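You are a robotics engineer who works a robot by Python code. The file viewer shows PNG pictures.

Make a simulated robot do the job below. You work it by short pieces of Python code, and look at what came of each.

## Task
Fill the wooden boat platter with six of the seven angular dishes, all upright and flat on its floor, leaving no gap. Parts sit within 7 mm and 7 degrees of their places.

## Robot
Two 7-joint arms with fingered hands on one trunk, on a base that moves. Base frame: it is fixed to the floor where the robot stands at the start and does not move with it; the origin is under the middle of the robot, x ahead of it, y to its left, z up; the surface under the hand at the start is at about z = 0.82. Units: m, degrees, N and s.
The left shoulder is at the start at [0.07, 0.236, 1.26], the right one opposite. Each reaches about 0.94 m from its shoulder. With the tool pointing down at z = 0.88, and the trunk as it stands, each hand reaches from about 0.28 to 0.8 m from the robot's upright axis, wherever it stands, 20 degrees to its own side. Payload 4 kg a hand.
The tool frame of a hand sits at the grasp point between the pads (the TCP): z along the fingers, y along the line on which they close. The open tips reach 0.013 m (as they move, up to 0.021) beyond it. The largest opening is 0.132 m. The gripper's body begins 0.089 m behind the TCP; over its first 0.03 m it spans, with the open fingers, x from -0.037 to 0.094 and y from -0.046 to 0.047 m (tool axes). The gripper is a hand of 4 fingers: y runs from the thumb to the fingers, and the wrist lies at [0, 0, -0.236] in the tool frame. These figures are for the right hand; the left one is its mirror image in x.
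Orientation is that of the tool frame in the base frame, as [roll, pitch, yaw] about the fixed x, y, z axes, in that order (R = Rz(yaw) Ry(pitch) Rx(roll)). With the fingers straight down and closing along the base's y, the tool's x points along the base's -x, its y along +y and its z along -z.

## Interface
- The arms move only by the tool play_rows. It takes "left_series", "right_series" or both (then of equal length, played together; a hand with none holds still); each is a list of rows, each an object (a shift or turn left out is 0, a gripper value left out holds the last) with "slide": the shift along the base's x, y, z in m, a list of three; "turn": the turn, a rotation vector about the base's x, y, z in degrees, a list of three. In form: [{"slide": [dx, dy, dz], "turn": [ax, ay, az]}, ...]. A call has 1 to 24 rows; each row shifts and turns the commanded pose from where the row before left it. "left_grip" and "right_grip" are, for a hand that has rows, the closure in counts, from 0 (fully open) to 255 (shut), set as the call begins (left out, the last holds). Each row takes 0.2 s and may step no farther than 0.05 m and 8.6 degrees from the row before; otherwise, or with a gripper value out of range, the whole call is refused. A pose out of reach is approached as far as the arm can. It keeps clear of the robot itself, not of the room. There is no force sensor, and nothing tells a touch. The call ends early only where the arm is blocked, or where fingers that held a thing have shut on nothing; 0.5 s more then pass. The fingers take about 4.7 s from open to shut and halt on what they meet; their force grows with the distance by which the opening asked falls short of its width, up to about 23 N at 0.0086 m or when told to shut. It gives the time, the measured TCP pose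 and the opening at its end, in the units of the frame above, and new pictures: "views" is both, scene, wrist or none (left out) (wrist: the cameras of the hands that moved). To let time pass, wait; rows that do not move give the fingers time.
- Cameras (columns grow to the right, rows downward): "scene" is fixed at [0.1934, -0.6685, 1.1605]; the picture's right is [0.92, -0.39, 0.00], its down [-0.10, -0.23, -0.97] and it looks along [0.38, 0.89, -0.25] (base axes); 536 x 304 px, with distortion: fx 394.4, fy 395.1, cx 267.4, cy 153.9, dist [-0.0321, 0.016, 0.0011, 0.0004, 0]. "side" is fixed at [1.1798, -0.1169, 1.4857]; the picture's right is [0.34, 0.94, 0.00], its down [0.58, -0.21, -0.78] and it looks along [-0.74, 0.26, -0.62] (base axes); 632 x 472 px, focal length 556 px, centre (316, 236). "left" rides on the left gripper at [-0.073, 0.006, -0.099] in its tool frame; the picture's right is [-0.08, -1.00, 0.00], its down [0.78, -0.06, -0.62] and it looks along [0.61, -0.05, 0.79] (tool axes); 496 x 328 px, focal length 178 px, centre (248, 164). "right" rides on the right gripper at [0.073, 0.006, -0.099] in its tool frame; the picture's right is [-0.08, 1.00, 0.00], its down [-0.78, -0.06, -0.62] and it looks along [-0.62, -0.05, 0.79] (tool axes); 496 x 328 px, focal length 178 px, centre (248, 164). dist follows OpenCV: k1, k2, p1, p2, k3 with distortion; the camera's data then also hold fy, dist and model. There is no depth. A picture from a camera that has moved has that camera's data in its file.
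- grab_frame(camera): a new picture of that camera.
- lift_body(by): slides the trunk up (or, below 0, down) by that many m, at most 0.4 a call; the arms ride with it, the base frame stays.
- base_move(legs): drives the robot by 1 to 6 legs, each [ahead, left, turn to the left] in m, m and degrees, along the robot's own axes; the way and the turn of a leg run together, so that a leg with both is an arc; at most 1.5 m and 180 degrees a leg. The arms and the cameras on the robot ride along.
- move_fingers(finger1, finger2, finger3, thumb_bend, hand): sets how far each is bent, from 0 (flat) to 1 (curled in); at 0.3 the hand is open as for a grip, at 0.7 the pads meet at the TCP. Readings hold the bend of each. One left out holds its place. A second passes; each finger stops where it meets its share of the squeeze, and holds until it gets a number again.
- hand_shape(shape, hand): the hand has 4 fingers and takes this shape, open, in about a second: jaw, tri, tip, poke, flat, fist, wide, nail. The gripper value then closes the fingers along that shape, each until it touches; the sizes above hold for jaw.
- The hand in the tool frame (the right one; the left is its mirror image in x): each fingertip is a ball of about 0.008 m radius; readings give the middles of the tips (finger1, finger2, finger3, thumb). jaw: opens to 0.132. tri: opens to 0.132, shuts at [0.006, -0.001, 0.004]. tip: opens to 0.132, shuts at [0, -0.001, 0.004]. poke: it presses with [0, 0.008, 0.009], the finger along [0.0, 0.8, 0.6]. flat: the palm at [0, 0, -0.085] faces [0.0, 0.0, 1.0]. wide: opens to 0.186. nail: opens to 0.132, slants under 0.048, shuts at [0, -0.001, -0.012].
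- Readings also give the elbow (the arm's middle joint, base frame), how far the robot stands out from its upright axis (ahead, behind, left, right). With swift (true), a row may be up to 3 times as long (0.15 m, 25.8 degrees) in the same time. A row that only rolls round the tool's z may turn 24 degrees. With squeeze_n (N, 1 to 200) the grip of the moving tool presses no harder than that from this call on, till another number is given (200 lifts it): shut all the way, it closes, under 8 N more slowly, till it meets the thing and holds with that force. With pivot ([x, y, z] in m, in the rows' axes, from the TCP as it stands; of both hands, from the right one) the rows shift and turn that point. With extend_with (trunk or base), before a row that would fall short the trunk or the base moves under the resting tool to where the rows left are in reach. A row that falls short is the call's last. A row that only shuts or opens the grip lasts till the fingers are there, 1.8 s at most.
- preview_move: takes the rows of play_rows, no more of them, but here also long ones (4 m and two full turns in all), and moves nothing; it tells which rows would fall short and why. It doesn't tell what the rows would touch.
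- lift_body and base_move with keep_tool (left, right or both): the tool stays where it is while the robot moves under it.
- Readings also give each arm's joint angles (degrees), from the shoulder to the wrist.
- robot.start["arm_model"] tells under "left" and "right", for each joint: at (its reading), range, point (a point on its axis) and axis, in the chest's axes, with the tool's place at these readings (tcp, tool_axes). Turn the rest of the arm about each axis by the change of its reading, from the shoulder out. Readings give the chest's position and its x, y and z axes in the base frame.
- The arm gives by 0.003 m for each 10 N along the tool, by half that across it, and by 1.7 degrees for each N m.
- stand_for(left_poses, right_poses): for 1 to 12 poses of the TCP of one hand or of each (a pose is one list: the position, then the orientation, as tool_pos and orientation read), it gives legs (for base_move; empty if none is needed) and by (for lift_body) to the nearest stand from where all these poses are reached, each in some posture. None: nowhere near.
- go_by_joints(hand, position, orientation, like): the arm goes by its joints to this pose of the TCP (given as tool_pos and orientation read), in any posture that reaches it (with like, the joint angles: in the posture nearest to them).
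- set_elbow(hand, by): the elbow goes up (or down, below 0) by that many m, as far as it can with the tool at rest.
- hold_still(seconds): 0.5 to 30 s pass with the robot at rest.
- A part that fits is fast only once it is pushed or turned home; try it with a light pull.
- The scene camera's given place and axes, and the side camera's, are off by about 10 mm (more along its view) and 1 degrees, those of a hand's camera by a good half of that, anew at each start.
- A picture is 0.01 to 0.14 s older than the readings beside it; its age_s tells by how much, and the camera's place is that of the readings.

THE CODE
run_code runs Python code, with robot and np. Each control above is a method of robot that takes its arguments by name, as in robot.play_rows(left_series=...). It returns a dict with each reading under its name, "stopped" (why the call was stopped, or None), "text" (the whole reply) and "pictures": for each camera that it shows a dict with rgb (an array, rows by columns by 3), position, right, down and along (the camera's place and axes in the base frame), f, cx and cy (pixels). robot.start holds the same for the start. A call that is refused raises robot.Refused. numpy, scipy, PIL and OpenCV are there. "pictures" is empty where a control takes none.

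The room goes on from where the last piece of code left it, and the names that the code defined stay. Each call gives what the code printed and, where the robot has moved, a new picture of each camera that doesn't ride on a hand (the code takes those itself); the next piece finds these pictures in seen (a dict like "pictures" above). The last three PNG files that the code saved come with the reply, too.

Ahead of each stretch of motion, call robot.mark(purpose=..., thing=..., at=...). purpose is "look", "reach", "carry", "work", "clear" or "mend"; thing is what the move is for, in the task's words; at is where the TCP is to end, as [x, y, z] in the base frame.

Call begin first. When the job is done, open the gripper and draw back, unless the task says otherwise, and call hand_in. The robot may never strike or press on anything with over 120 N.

Request:
begin()

```text
The code runs in /workdir/runs/start0.
time_s: 0.0
left_tool_pos: [0.4209, 0.241, 1.0547]
left_orientation: [-179.9, -0.1, 180.0]
left_finger_gap: 0.1319
left_shape: jaw
left_bend: [0.3, 0.3, 0.3, 0.3]
left_fingertips: [[-0.0228, 0.0742, 0.0048], [0.0, 0.0738, 0.0048], [0.0224, 0.0746, 0.005], [0.0, -0.0766, 0.0042]]
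left_joint angles: [123.8, 51.8, -109.2, 128.0, -83.7, 20.8, -106.1]
left_elbow: [0.2746, 0.4922, 1.3843]
right_tool_pos: [0.5446, -0.1335, 1.1008]
right_orientation: [-179.9, -0.3, 180.0]
right_finger_gap: 0.1321
right_shape: jaw
right_bend: [0.3, 0.3, 0.3, 0.3]
right_fingertips: [[0.0235, 0.0738, 0.0048], [-0.0008, 0.0737, 0.0045], [-0.0228, 0.0737, 0.0048], [-0.0003, -0.074, 0.0046]]
right_joint angles: [121.2, 25.3, -108.4, 94.5, -83.7, 27.4, 66.1]
right_elbow: [0.3592, -0.358, 1.4201]
trunk travel left (down, up): [-0.739, 0.201]
robot x, y, heading: [-0.0004, -0.0033, -0.1]
stands out: [0.595, 0.288, 0.566, 0.432]
chest position: [0.0039, 0.0005, 1.2603]
chest axes: [[1.0, 0.0, -0.0035], [0.0, 1.0, -0.0006], [0.0035, 0.0006, 1.0]]
at 0 s; pictures: scene, side
```

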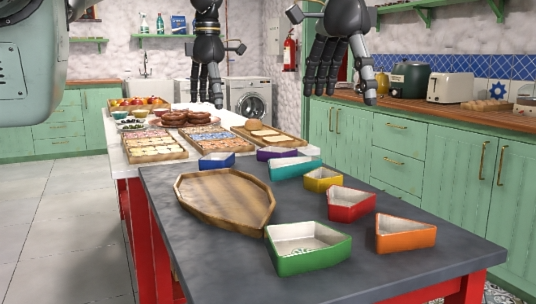

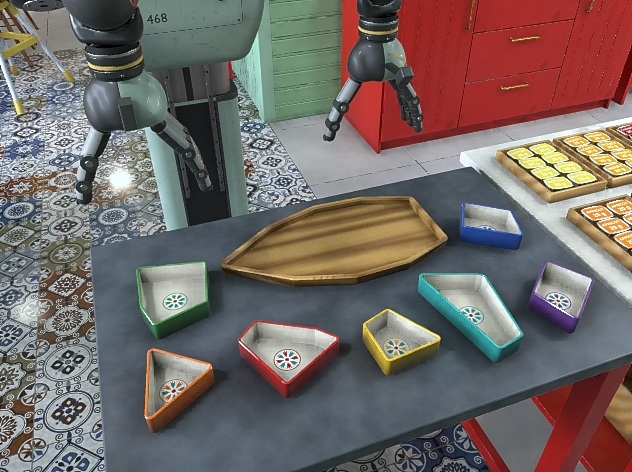

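```python
import cv2, json, pickle
from PIL import Image
print(robot.start.keys())
print(robot.start['arm_model'])
P={}
for c in ['scene','side','left','right']:
    r=robot.grab_frame(camera=c)
    p=r['pictures'][c]
    P[c]=p
    print(c,{k:v for k,v in p.items() if k!='rgb'})
def save(name,img,s=1):
    if s!=1: img=cv2.resize(img,None,fx=s,fy=s,interpolation=cv2.INTER_CUBIC)
    Image.fromarray(img).save(name)
save('side0.png',P['side']['rgb'][170:450,100:620],3)
save('left0.png',P['left']['rgb'],3)
save('right0.png',P['right']['rgb'],3)
```

```text
dict_keys(['stopped', 'text', 'time_s', 'left_tool_pos', 'left_orientation', 'left_finger_gap', 'left_shape', 'left_bend', 'left_fingertips', 'left_joint angles', 'left_elbow', 'right_tool_pos', 'right_orientation', 'right_finger_gap', 'right_shape', 'right_bend', 'right_fingertips', 'right_joint angles', 'right_elbow', 'trunk travel left (down, up)', 'robot x, y, heading', 'stands out', 'chest position', 'chest axes', 'pictures', 'arm_model'])
{'left': {'at': [123.78, 51.83, -109.21, 128.04, -83.72, 20.8, -106.09], 'range': [[-66.0, 170.0], [-23.0, 147.0], [-147.0, 147.0], [2.0, 144.0], [-84.0, 84.0], [-115.0, 115.0], [-172.0, 172.0]], 'point': [[0.0656, 0.1615, 0.0006], [0.0656, 0.2347, 0.0007], [0.119, 0.3166, 0.0367], [0.2687, 0.4894, 0.1253], [0.3848, 0.2331, 0.1081], [0.4119, 0.2409, 0.0349], [0.4122, 0.2409, -0.0201]], 'axis': [[0.0, -1.0, -0.0006], [-0.5589, -0.0005, 0.8292], [-0.5125, -0.786, -0.3459], [0.3134, 0.2039, -0.9275], [-0.8962, -0.2594, -0.3598], [-0.2778, 0.9606, -0.0006], [-0.0051, -0.0008, 1.0]], 'slides': [False, False, False, False, False, False, False], 'tcp': [0.4131, 0.2411, -0.2014], 'tool_axes': [[-1.0, -0.0006, -0.0051], [-0.0007, 1.0, 0.0008], [0.0051, 0.0008, -1.0]]}, 'right': {'at': [121.21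, 25.3, -108.44, 94.48, -83.71, 27.41, 66.15], 'range': [[-66.0, 170.0], [-23.0, 147.0], [-147.0, 147.0], [2.0, 144.0], [-84.0, 84.0], [-115.0, 115.0], [-172.0, 172.0]], 'point': [[0.0656, -0.163, 0.0004], [0.0656, -0.2363, 0.0004], [0.146, -0.2809, 0.0494], [0.3496, -0.3579, 0.1621], [0.5008, -0.1203, 0.1502], [0.5343, -0.1349, 0.0807], [0.5346, -0.1349, 0.0257]], 'axis': [[0.0, -1.0, -0.0006], [0.5212, 0.0005, -0.8535], [0.7716, -0.4276, 0.4709], [-0.3791, 0.2854, 0.8803], [0.8091, -0.3594, 0.4649], [0.4048, 0.9144, 0.0024], [0.0058, 0.0, -1.0]], 'slides': [False, False, False, False, False, False, False], 'tcp': [0.5356, -0.1349, -0.1556], 'tool_axes': [[-1.0, 0.0004, -0.0058], [0.0004, 1.0, 0.0], [0.0058, 0.0, -1.0]]}}
scene {'position': array([ 0.1934, -0.6685,  1.1605]), 'right': array([ 0.9207, -0.3904,  0.    ]), 'down': array([-0.0965, -0.2275, -0.969 ]), 'along': array([ 0.3783,  0.8921, -0.2471]), 'f': 394.4, 'cx': 267.4, 'cy': 153.9, 'fy': 395.1, 'dist': array([-0.0321,  0.016 ,  0.0011,  0.0004,  0.    ]), 'model': 'radial', 'age_s': 0.025}
side {'position': array([ 1.1798, -0.1169,  1.4857]), 'right': array([0.337 , 0.9415, 0.    ]), 'down': array([ 0.5847, -0.2093, -0.7838]), 'along': array([-0.738 ,  0.2641, -0.621 ]), 'f': 556.0, 'cx': 316.0, 'cy': 236.0, 'age_s': 0.041}
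left {'position': array([0.4928, 0.249 , 1.1537]), 'right': array([ 7.770e-02, -9.969e-01, -4.000e-04]), 'down': array([-0.7837, -0.0613,  0.6181]), 'along': array([-0.6162, -0.0477, -0.7861]), 'f': 178.3, 'cx': 248.0, 'cy': 164.0, 'age_s': 0.022}
right {'position': array([ 0.4717, -0.1276,  1.1977]), 'right': array([ 0.0779,  0.997 , -0.0016]), 'down': array([ 0.7856, -0.0604,  0.6157]), 'along': array([ 0.6138, -0.0492, -0.788 ]), 'f': 178.3, 'cx': 248.0, 'cy': 164.0, 'age_s': 0.019}
at 0 s; pictures: side0.png, left0.png, right0.png
```

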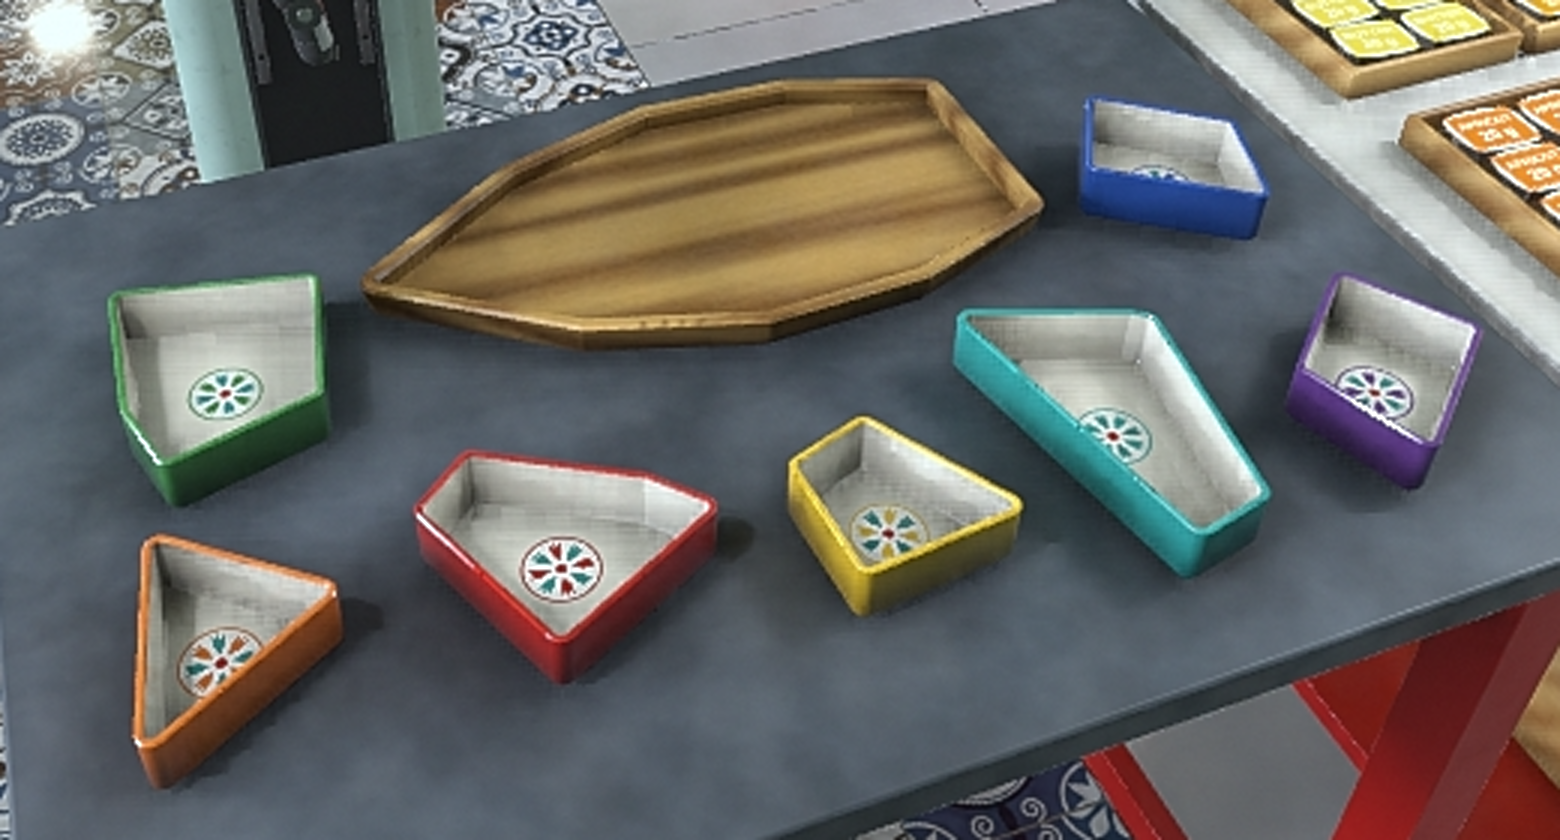

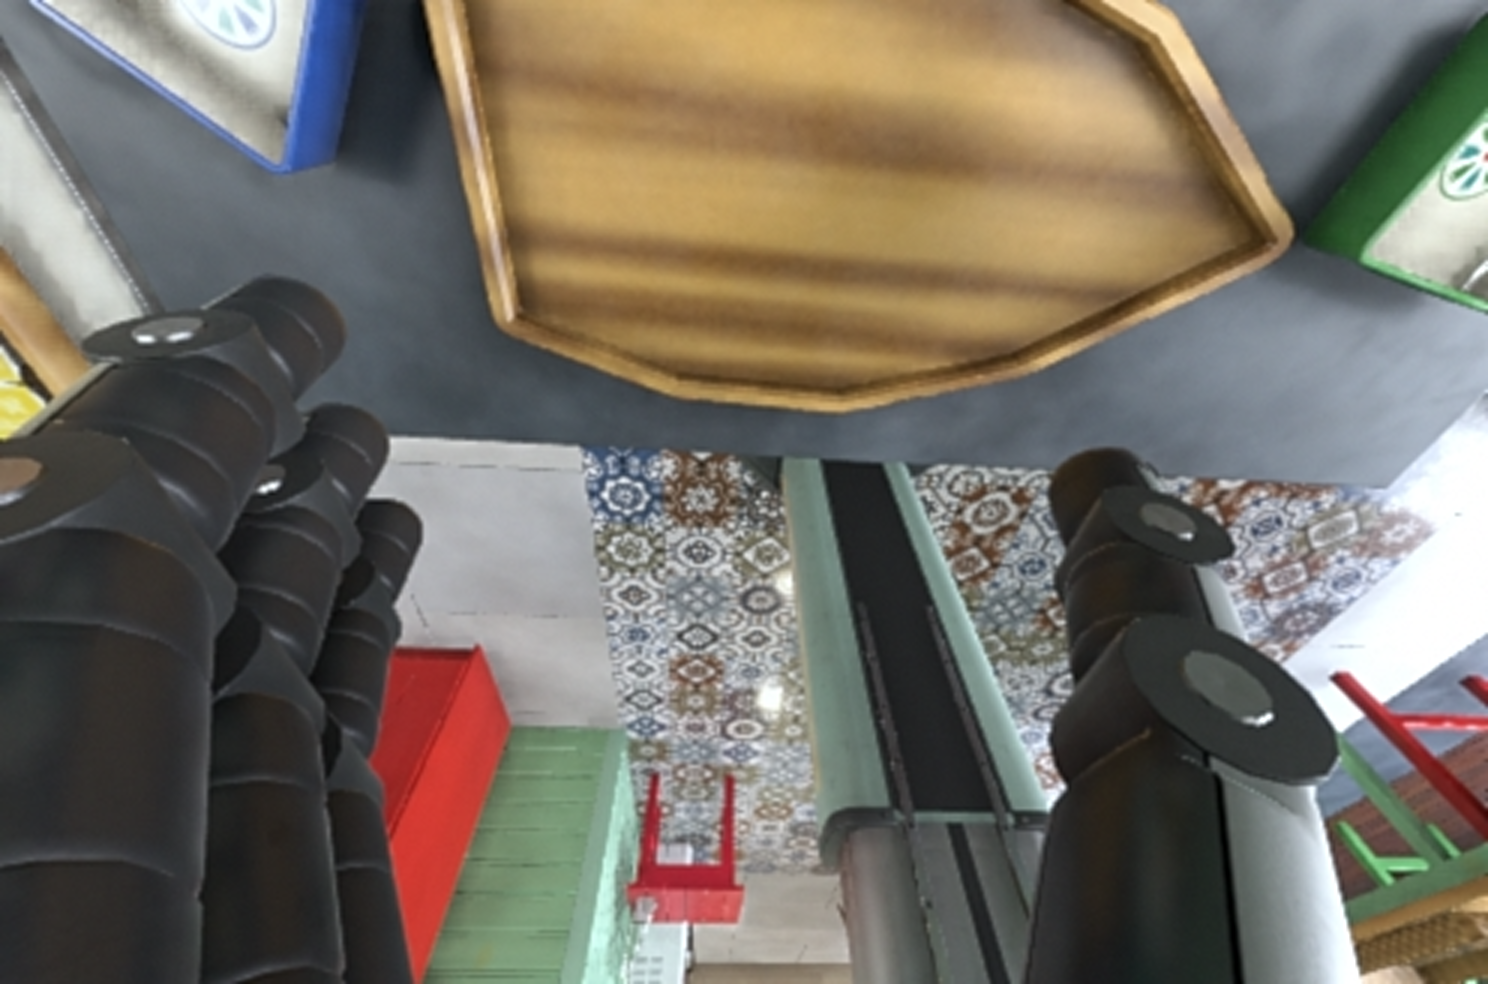

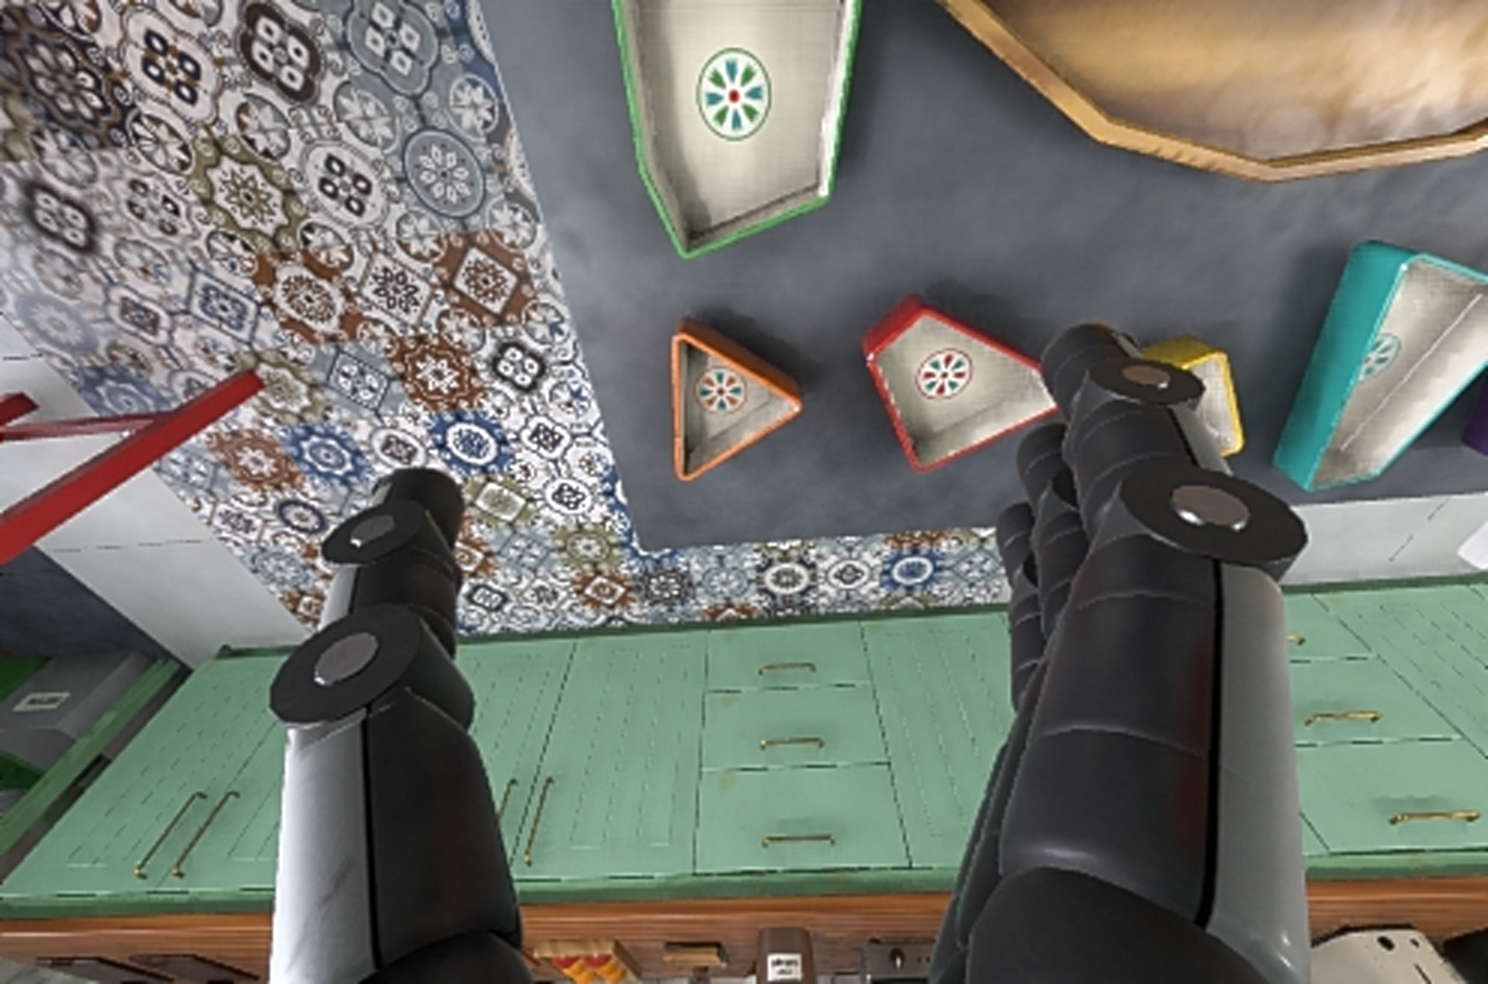

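```python
def grab(c,n=6):
    ims=[]
    for i in range(n):
        r=robot.grab_frame(camera=c); p=r['pictures'][c]; ims.append(p['rgb'].astype(np.float32))
    p=dict(p); p['rgbf']=np.mean(ims,0); p['rgb']=np.clip(p['rgbf']+.5,0,255).astype(np.uint8); p['noise']=np.std(ims,0).mean()
    p['r']={k:v for k,v in r.items() if k not in('pictures','text')}
    return p
P0={c:grab(c,10) for c in ['scene','side','left','right']}
for c in P0: print(c,P0[c]['noise'],P0[c]['r'].get('time_s'))
print(P0['left']['r'])
def crop(img,x0,y0,x1,y1,s,grid=10):
    im=cv2.resize(img[y0:y1,x0:x1],None,fx=s,fy=s,interpolation=cv2.INTER_CUBIC).copy()
    if grid:
        for x in range((x0+grid-1)//grid*grid,x1,grid):
            X=int((x-x0+.5)*s); cv2.line(im,(X,0),(X,8),(255,255,0),1); cv2.putText(im,str(x),(X-12,20),cv2.FONT_HERSHEY_SIMPLEX,.4,(255,255,0),1)
        for y in range((y0+grid-1)//grid*grid,y1,grid):
            Y=int((y-y0+.5)*s); cv2.line(im,(0,Y),(8,Y),(255,255,0),1); cv2.putText(im,str(y),(10,Y+4),cv2.FONT_HERSHEY_SIMPLEX,.4,(255,255,0),1)
    return im
save('a.png',crop(P0['scene']['rgb'],160,135,450,290,6))
save('b.png',crop(P0['side']['rgb'],120,240,360,445,6))
save('c.png',crop(P0['side']['rgb'],350,185,610,390,6))
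```

```text
scene 0.70864755 None
side 0.7107496 None
left 3.933724 None
right 6.7461987 None
{'stopped': None, 'taken': ''}
at 0 s; pictures: a.png, b.png, c.png
```

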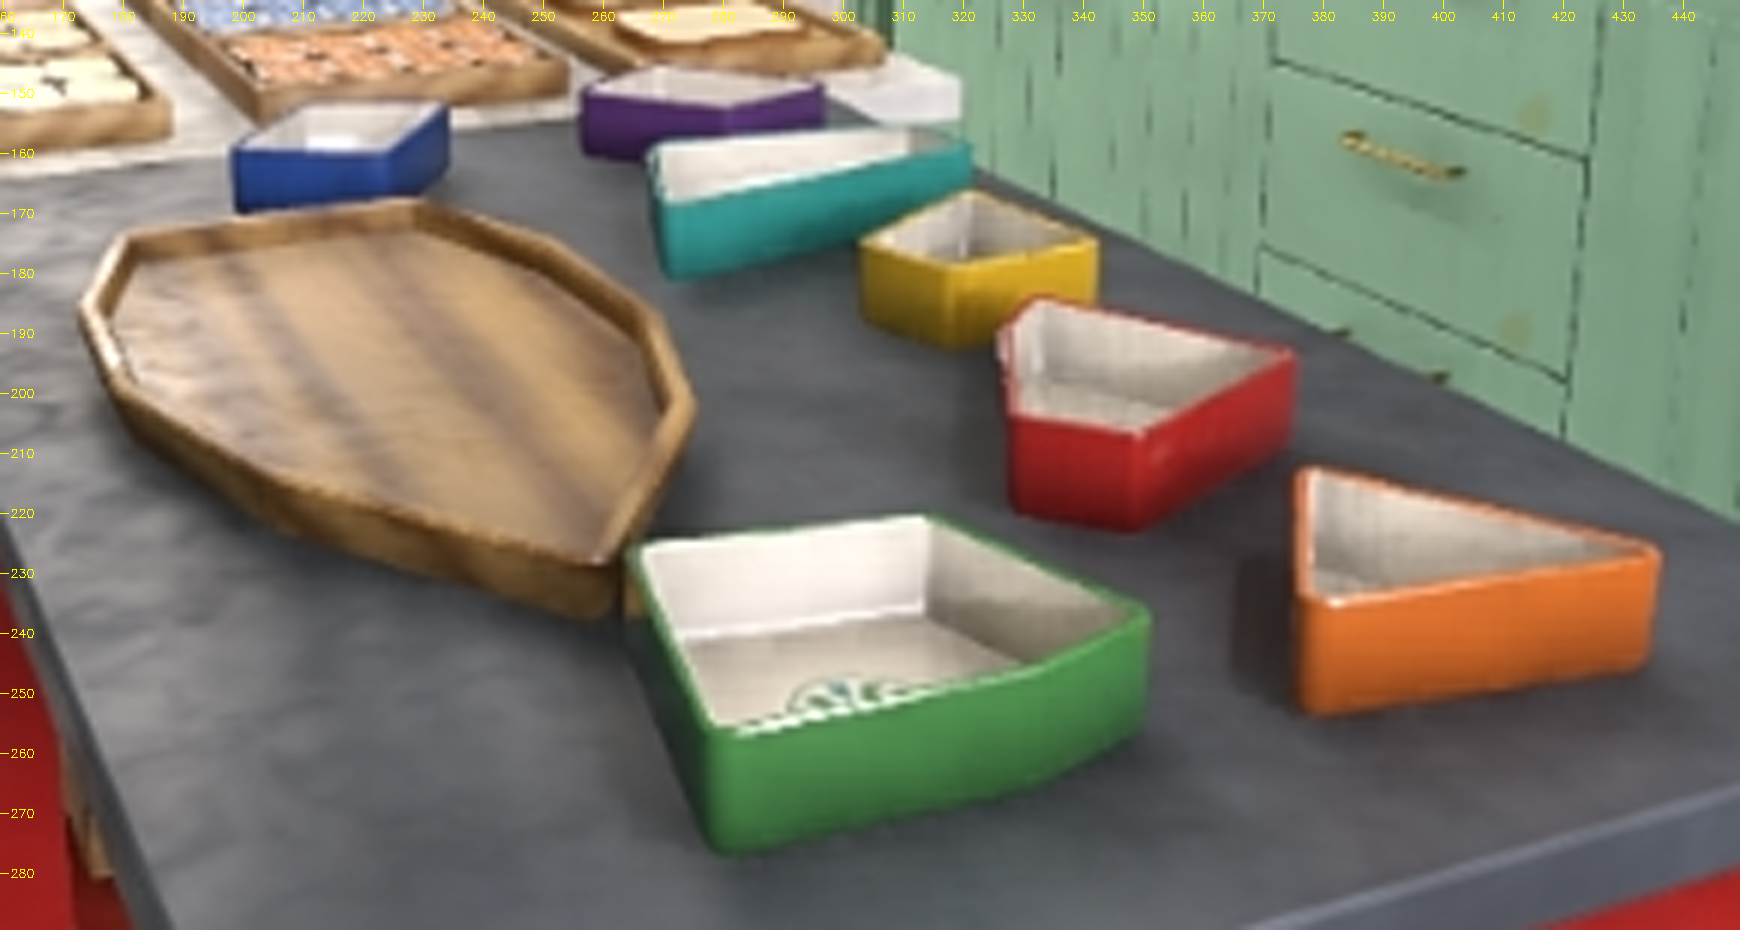

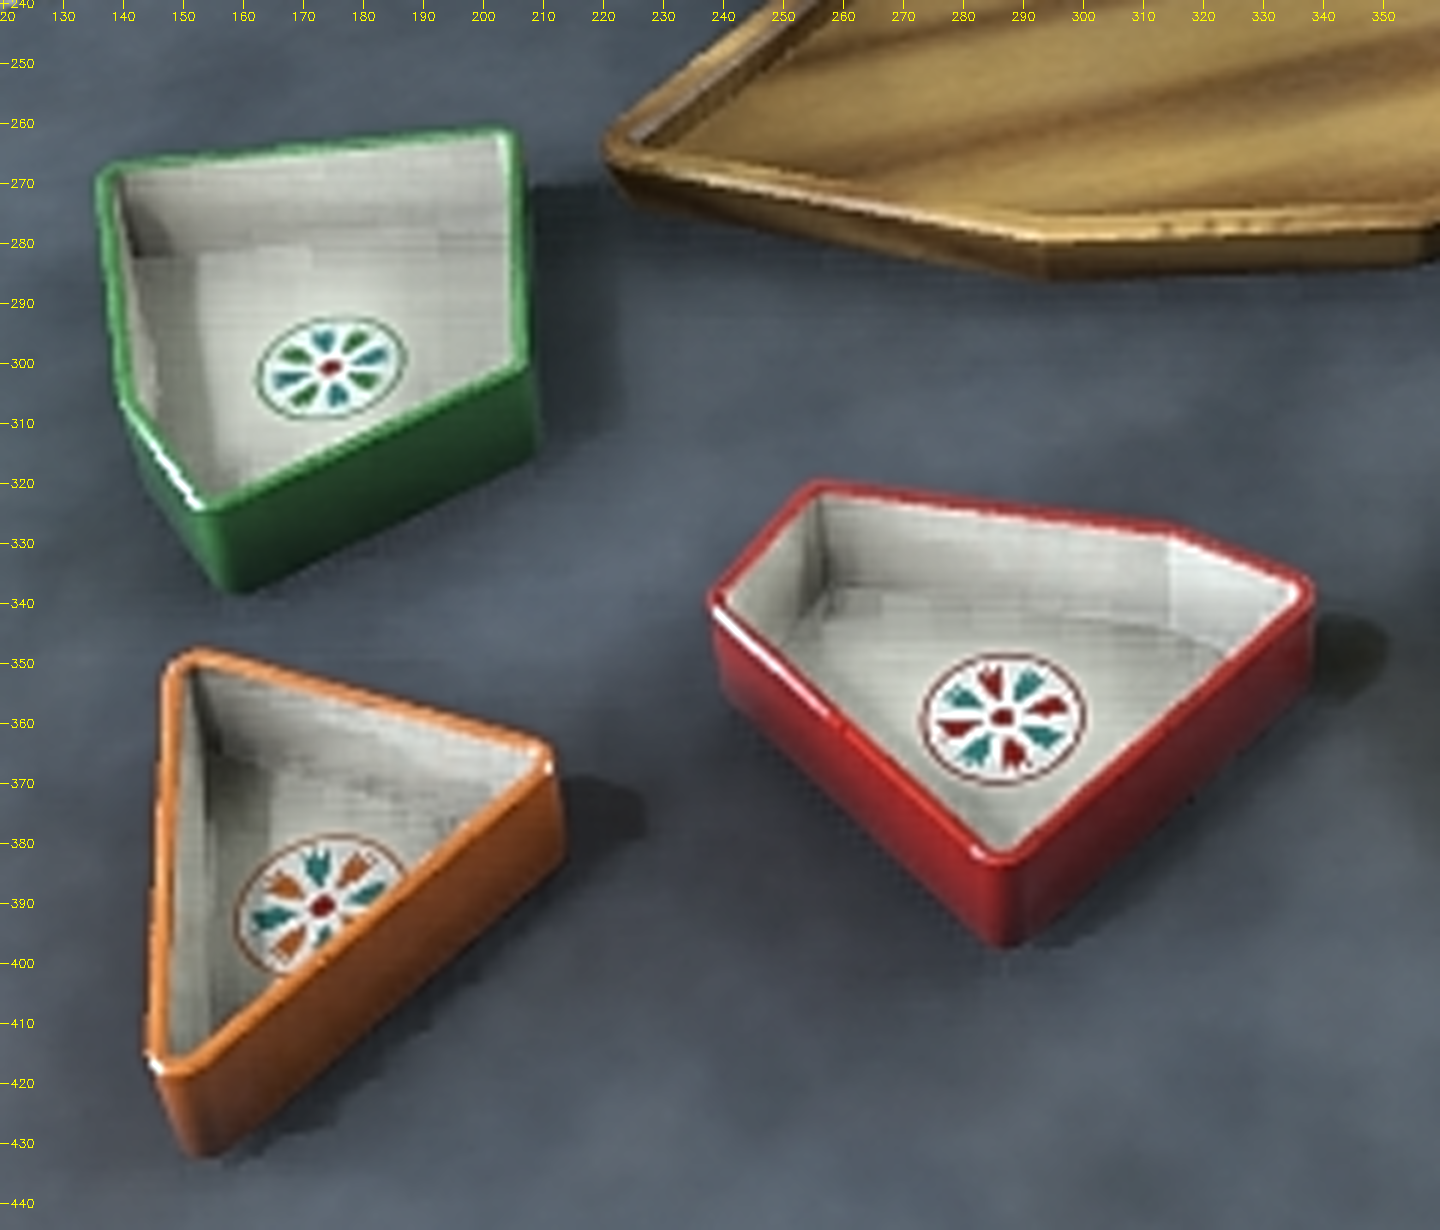

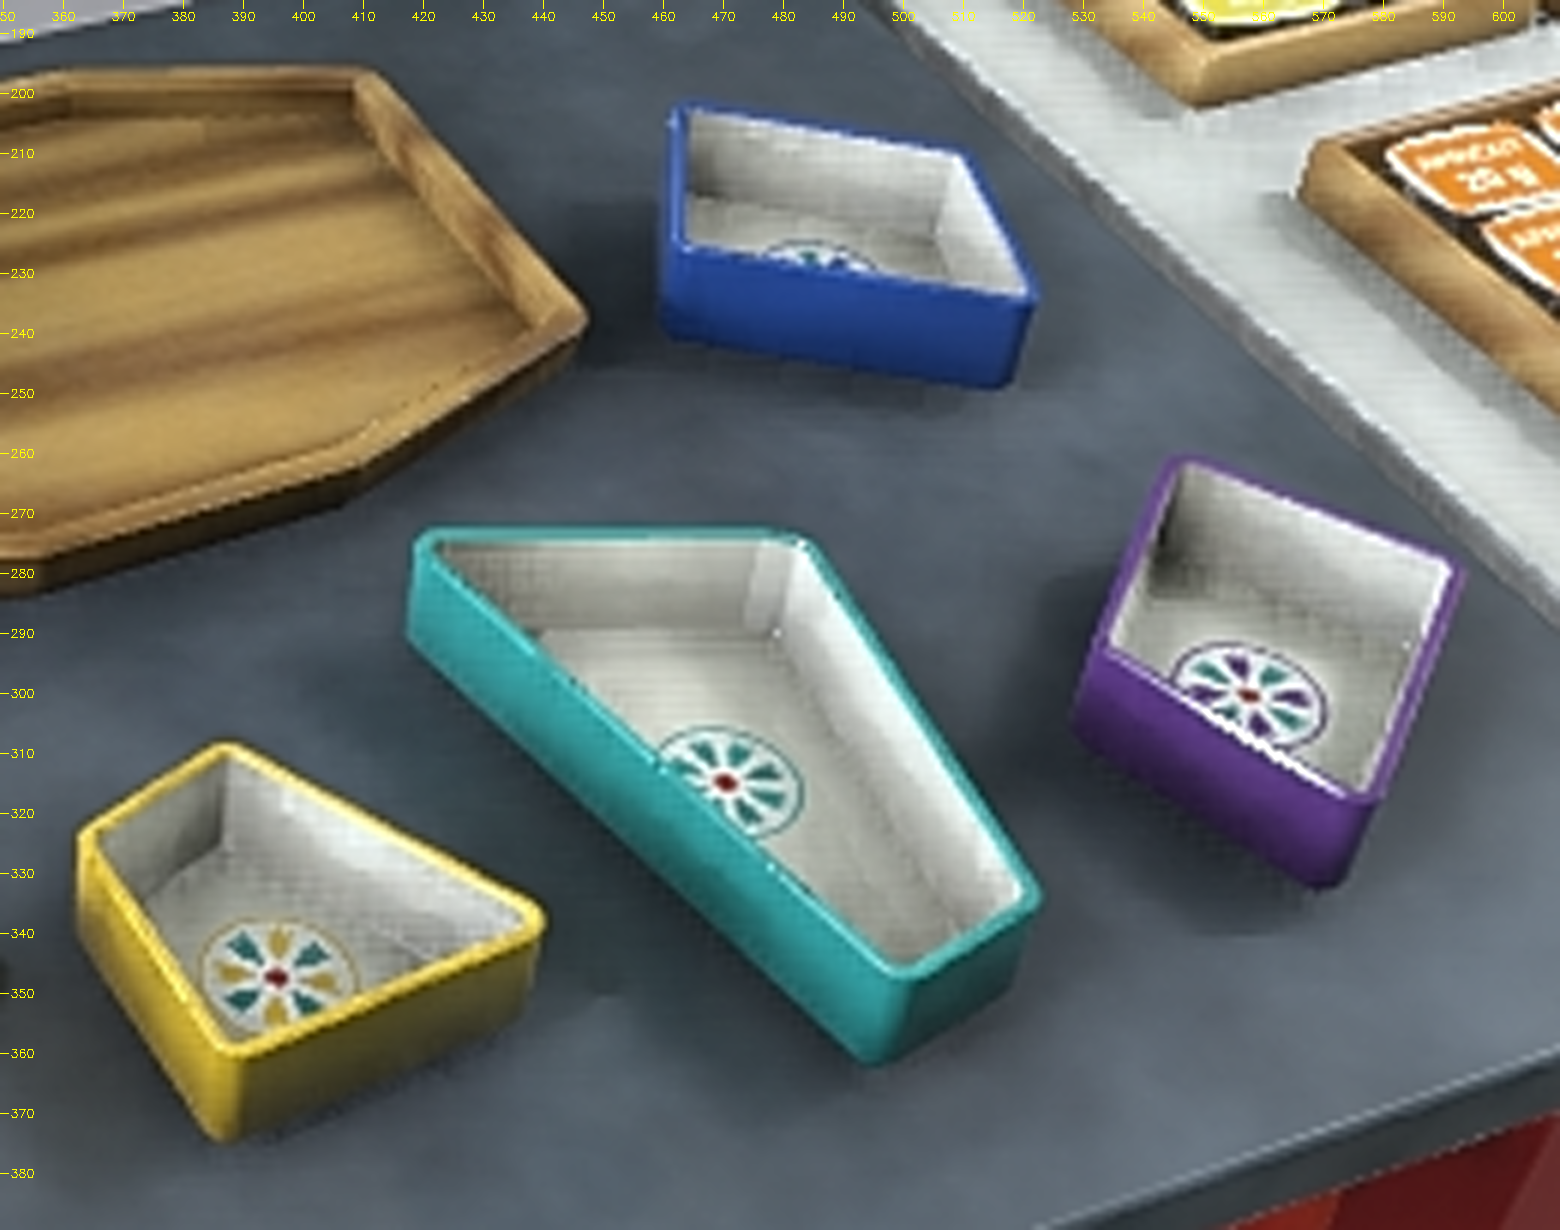

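```python
from scipy.spatial.transform import Rotation as Rot
from scipy.optimize import least_squares
class Cam:
    def __init__(s,p,d=None):
        s.C=np.array(p['position'],float); R=np.array([p['right'],p['down'],p['along']],float)
        u,_,v=np.linalg.svd(R); s.R=u@v
        s.f=p['f']; s.fy=p.get('fy',p['f']); s.cx=p['cx']; s.cy=p['cy']; s.dist=p.get('dist',None)
        if d is not None:  # correction in camera frame
            s.C=s.C+s.R.T@np.array(d[:3]); s.R=Rot.from_rotvec(d[3:6]).as_matrix()@s.R
        s.off=-0.5
    def proj(s,X):
        q=(np.asarray(X,float)-s.C)@s.R.T; x=q[...,0]/q[...,2]; y=q[...,1]/q[...,2]
        if s.dist is not None:
            k1,k2,p1,p2,k3=s.dist; r2=x*x+y*y; g=1+k1*r2+k2*r2*r2
            x,y=x*g+2*p1*x*y+p2*(r2+2*x*x), y*g+p1*(r2+2*y*y)+2*p2*x*y
        return np.stack([x*s.f+s.cx+s.off,y*s.fy+s.cy+s.off],-1)
    def ray(s,uv):
        uv=np.asarray(uv,float); x=(uv[...,0]-s.cx-s.off)/s.f; y=(uv[...,1]-s.cy-s.off)/s.fy
        if s.dist is not None:
            k1,k2,p1,p2,k3=s.dist; x0,y0=x,y
            for i in range(8):
                r2=x*x+y*y; g=1+k1*r2+k2*r2*r2
                x,y=(x0-2*p1*x*y-p2*(r2+2*x*x))/g,(y0-p1*(r2+2*y*y)-2*p2*x*y)/g
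        return np.stack([x,y,np.ones_like(x)],-1)@s.R
    def back(s,uv,z):
        d=s.ray(uv); t=(z-s.C[2])/d[...,2]; return s.C+d*t[...,None]
def rect(cam,img,z,xr=(0.25,0.8),yr=(-0.3,0.55),res=0.0005,grid=0.05):
    # picture: up = +x, left = +y
    xs=np.arange(xr[1],xr[0],-res); ys=np.arange(yr[1],yr[0],-res)
    Y,X=np.meshgrid(ys,xs); W=np.stack([X,Y,np.full_like(X,z)],-1); uv=cam.proj(W).astype(np.float32)
    uv[((W-cam.C)@cam.R[2])<0.01]=-10
    im=cv2.remap(img,uv[...,0],uv[...,1],cv2.INTER_CUBIC).copy()
    if grid:
        for x in np.arange(np.ceil(xr[0]/grid)*grid,xr[1],grid):
            r=int((xr[1]-x)/res); cv2.line(im,(0,r),(10,r),(255,255,0),1); cv2.putText(im,'%.2f'%x,(12,r+4),cv2.FONT_HERSHEY_SIMPLEX,.4,(255,255,0),1)
        for y in np.arange(np.ceil(yr[0]/grid)*grid,yr[1],grid):
            c=int((yr[1]-y)/res); cv2.line(im,(c,0),(c,10),(255,255,0),1); cv2.putText(im,'%.2f'%y,(c-15,22),cv2.FONT_HERSHEY_SIMPLEX,.4,(255,255,0),1)
    return im
save('a.png',rect(Cam(P0['side']),P0['side']['rgb'],0.855))
save('b.png',crop(P0['left']['rgb'],0,0,496,170,4,20))
save('c.png',crop(P0['right']['rgb'],150,0,496,195,5,20))
```

```text
at 0 s; pictures: a.png, b.png, c.png
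```

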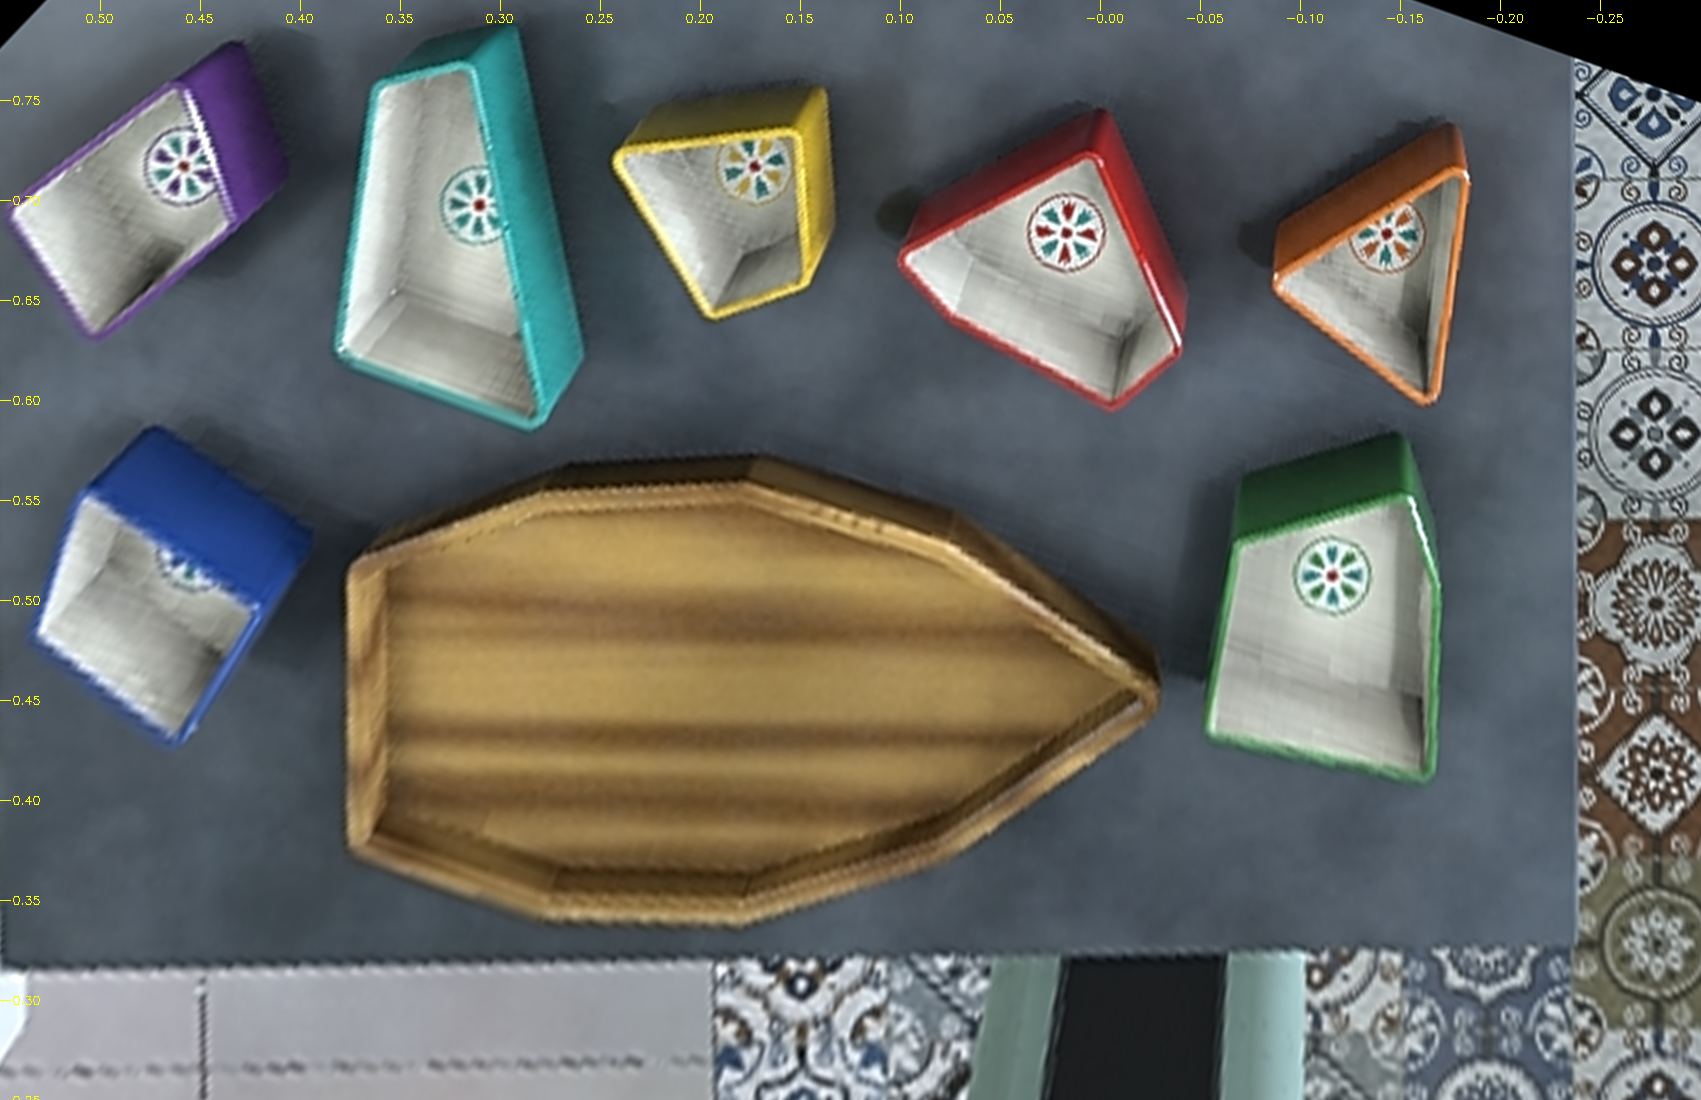

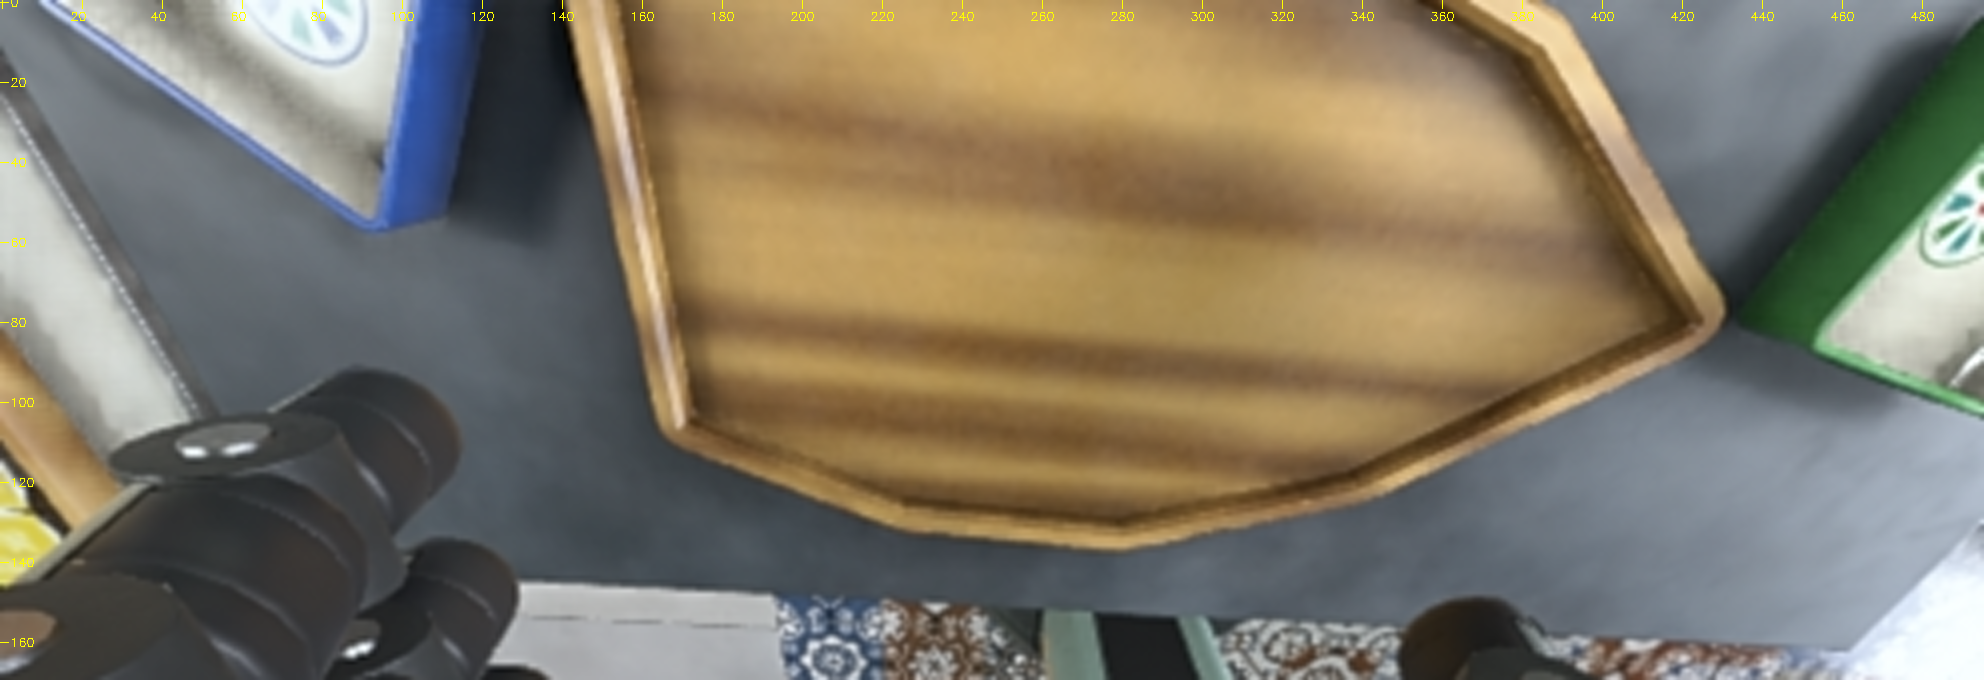

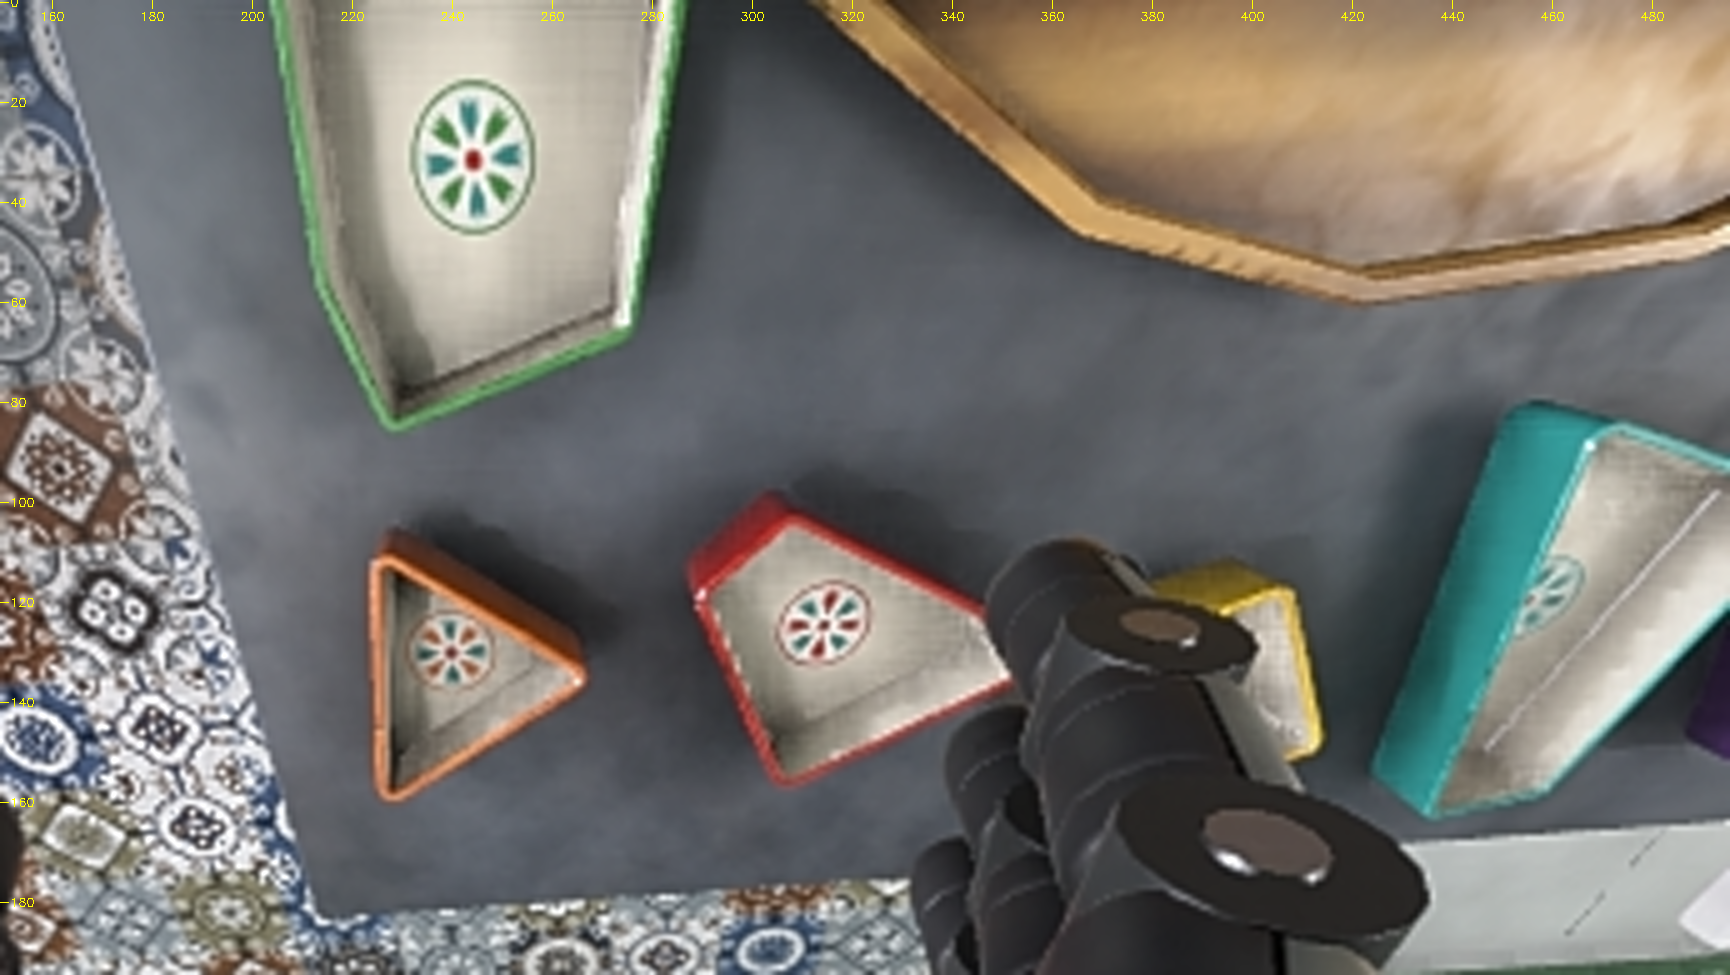

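```python
def px(x0,y0,s): return lambda X,Y:(x0+X/s-.5,y0+Y/s-.5)
sb=px(120,240,6); sc=px(350,185,6); sa=px(160,135,6); rc=px(150,0,5); lb=px(0,0,4)
OBS={
'g0':('rim',dict(side=sb(518,365),scene=sa(932,517),right=rc(625,333))),
'g1':('rim',dict(side=sb(205,512),scene=sa(1147,612),right=rc(395,425))),
'g2':('rim',dict(side=sb(125,400),scene=sa(1040,670),right=rc(320,280))),
'g3':('rim',dict(side=sb(105,173),scene=sa(718,732))),
'g4':('rim',dict(side=sb(510,134),scene=sa(633,547),left=lb(1818,345))),
'o0':('rim',dict(side=sb(548,755),scene=sa(1303,470),right=rc(582,678))),
'o1':('rim',dict(side=sb(162,1068),scene=sa(1655,553),right=rc(388,795))),
'o2':('rim',dict(side=sb(182,657),scene=sa(1318,603),right=rc(382,562))),
'r0':('rim',dict(side=sb(1307,590),scene=sa(1035,298))),
'r1':('rim',dict(side=sb(1000,862),scene=sa(1295,352),right=rc(785,780))),
'r2':('rim',dict(side=sb(715,600),scene=sa(1140,435),right=rc(700,597))),
'r3':('rim',dict(side=sb(818,486),scene=sa(1010,415),right=rc(790,520))),
'fg':('fl',dict(side=sb(331,368),right=rc(473,160))),
'fo':('fl',dict(side=sb(322,906),right=rc(451,652))),
'fr':('fl',dict(side=sb(1002,717),right=rc(824,624))),
'ft':('fl',dict(side=sc(726,783),right=rc(1534,600))),
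'y0':('rim',dict(side=sc(540,918),scene=sa(975,192),right=rc(1317,748))),
'y1':('rim',dict(side=sc(230,1052),scene=sa(1095,240))),
'y2':('rim',dict(side=sc(85,838),scene=sa(955,263))),
'y3':('rim',dict(side=sc(228,748),scene=sa(863,240),right=rc(1290,592))),
't0':('rim',dict(side=sc(1035,895),scene=sa(912,127),right=rc(1545,792))),
't1':('rim',dict(side=sc(905,972),scene=sa(970,145),right=rc(1435,812))),
't2':('rim',dict(side=sc(422,540),scene=sa(668,205),right=rc(1605,430))),
'b0':('rim',dict(side=sc(1033,298),scene=sa(445,103))),
'b1':('rim',dict(side=sc(678,246),scene=sa(388,152))),
'b2':('rim',dict(side=sc(680,106),scene=sa(235,150),left=lb(378,225))),
'b3':('rim',dict(side=sc(962,153),scene=sa(312,103),left=lb(45,3))),
'p0':('rim',dict(side=sc(1460,570),scene=sa(655,65))),
'p1':('rim',dict(side=sc(1370,803),scene=sa(822,87))),
'p2':('rim',dict(side=sc(1103,648),scene=sa(730,108))),
'p3':('rim',dict(side=sc(1180,460),scene=sa(583,90))),
'bow':('pl',dict(side=sb(625,145),scene=sa(595,565),left=lb(1703,322))),
'f1':('pl',dict(side=sb(1045,225),right=rc(1100,203),left=lb(1540,45))),
'sn':('pl',dict(side=sc(355,85),left=lb(688,425))),
'n3':('pl',dict(side=sc(68,88),left=lb(903,512))),
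}
cn=['side','scene','left','right']; names=list(OBS)
z0=dict(rim=0.855,fl=0.825,pl=0.842); zk=list(z0)
X0=np.array([Cam(P0['side']).back(OBS[n][1]['side'],z0[OBS[n][0]])[:2] for n in names])
sig=dict(side=[.007,.007,.012]+[np.radians(.7)]*3,scene=[.007,.007,.012]+[np.radians(.7)]*3,left=[.004]*3+[np.radians(.4)]*3,right=[.004]*3+[np.radians(.4)]*3)
def res(v,show=False):
    cams={c:Cam(P0[c],v[6*i:6*i+6]) for i,c in enumerate(cn)}; z=dict(zip(zk,v[24:27])); X=v[27:].reshape(-1,2); out=[]
    for n,x in zip(names,X):
        for c,uv in OBS[n][1].items():
            e=cams[c].proj([*x,z[OBS[n][0]]])-uv; out+=list(e/0.5)
            if show and np.hypot(*e)>.8: print(n,c,e.round(2))
    for i,c in enumerate(cn): out+=list(v[6*i:6*i+6]/sig[c])
    return np.array(out)
s=least_squares(res,np.r_[np.zeros(24),list(z0.values()),X0.ravel()],loss='soft_l1',x_scale=0.01)
res(s.x,True); D={c:s.x[6*i:6*i+6] for i,c in enumerate(cn)}
for c in cn: print(c,(D[c][:3]*1000).round(1),np.degrees(D[c][3:]).round(2))
print(s.x[24:27],s.cost); PT=dict(zip(names,s.x[27:].reshape(-1,2))); print({k:v.round(4).tolist() for k,v in PT.items()})
def Rm(o): return Rot.from_euler('xyz',o,degrees=True).as_matrix()
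st=robot.start
def tipsW(r,h): return np.array(r[h+'_tool_pos'])+np.array(r[h+'_fingertips'])@Rm(r[h+'_orientation']).T
def drawtips(c,cam,img,box,sx,T):
    im=crop(img,*box,sx)
    for t in T:
        u=cam.proj(t); dd=(t-cam.C); n=dd/np.linalg.norm(dd); a=np.cross(n,[0,0,1]);a/=np.linalg.norm(a); b=np.cross(n,a)
        ring=cam.proj(t+0.008*(np.outer(np.cos(np.linspace(0,6.28,24)),a)+np.outer(np.sin(np.linspace(0,6.28,24)),b)))
        for q in ring: cv2.circle(im,(int((q[0]-box[0]+.5)*sx),int((q[1]-box[1]+.5)*sx)),1,(0,255,0),-1)
    return im
T=np.r_[tipsW(st,'left'),tipsW(st,'right')]
save('a.png',drawtips('side',Cam(P0['side'],D['side']),P0['side']['rgb'],(60,40,440,220),5,T))
save('b.png',drawtips('scene',Cam(P0['scene'],D['scene']),P0['scene']['rgb'],(170,10,400,120),7,T))
save('c.png',np.vstack([drawtips(h,Cam(P0[h],D[h]),P0[h]['rgb'],(50,80,450,220),4,tipsW(st,h)) for h in ['left','right']]))
```

```text
g1 side [ 0.55 -0.91]
r1 right [-0.28  0.94]
r3 right [ 1.   -0.32]
y0 scene [-1.17  0.03]
b2 side [0.79 0.37]
b3 scene [-2.01  0.54]
p0 scene [ 0.77 -0.26]
bow scene [-0.01 -1.46]
side [  0.9  -3.3 -10.3] [ 0.12  0.57 -0.05]
scene [  0.6  -3.3 -11.5] [-0.09  0.54 -0.3 ]
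left [ 4.4 -2.1 13.9] [0.08 0.1  0.01]
right [ 7.1  1.4 -1.2] [ 0.29  0.16 -0.25]
[0.86300855 0.83127317 0.84712422] 38.53222955931531
{'g0': [0.5331, -0.0799], 'g1': [0.5563, -0.163], 'g2': [0.51, -0.1796], 'g3': [0.4165, -0.176], 'g4': [0.4379, -0.0643], 'o0': [0.6629, -0.0965], 'o1': [0.7185, -0.1908], 'o2': [0.6053, -0.1749], 'r0': [0.6755, 0.0901], 'r1': [0.7277, -0.0048], 'r2': [0.6303, -0.0489], 'r3': [0.6015, -0.0155], 'fg': [0.4835, -0.1272], 'fo': [0.663, -0.1545], 'fr': [0.6632, 0.0137], 'ft': [0.6769, 0.3218], 'y0': [0.7265, 0.2323], 'y1': [0.7379, 0.1432], 'y2': [0.6644, 0.1373], 'y3': [0.6476, 0.185], 't0': [0.7611, 0.3511], 't1': [0.7706, 0.3072], 't2': [0.5933, 0.2691], 'b0': [0.5587, 0.4947], 'b1': [0.5003, 0.4069], 'b2': [0.4353, 0.4482], 'b3': [0.486, 0.5191], 'p0': [0.6994, 0.533], 'p1': [0.7627, 0.4507], 'p2': [0.6927, 0.4214], 'p3': [0.6358, 0.4894], 'bow': [0.4383, -0.0326], 'f1': [0.5112, 0.0744], 'sn': [0.3676, 0.3637], 'n3': [0.3347, 0.2731]}
at 0 s; pictures: a.png, b.png, c.png
```

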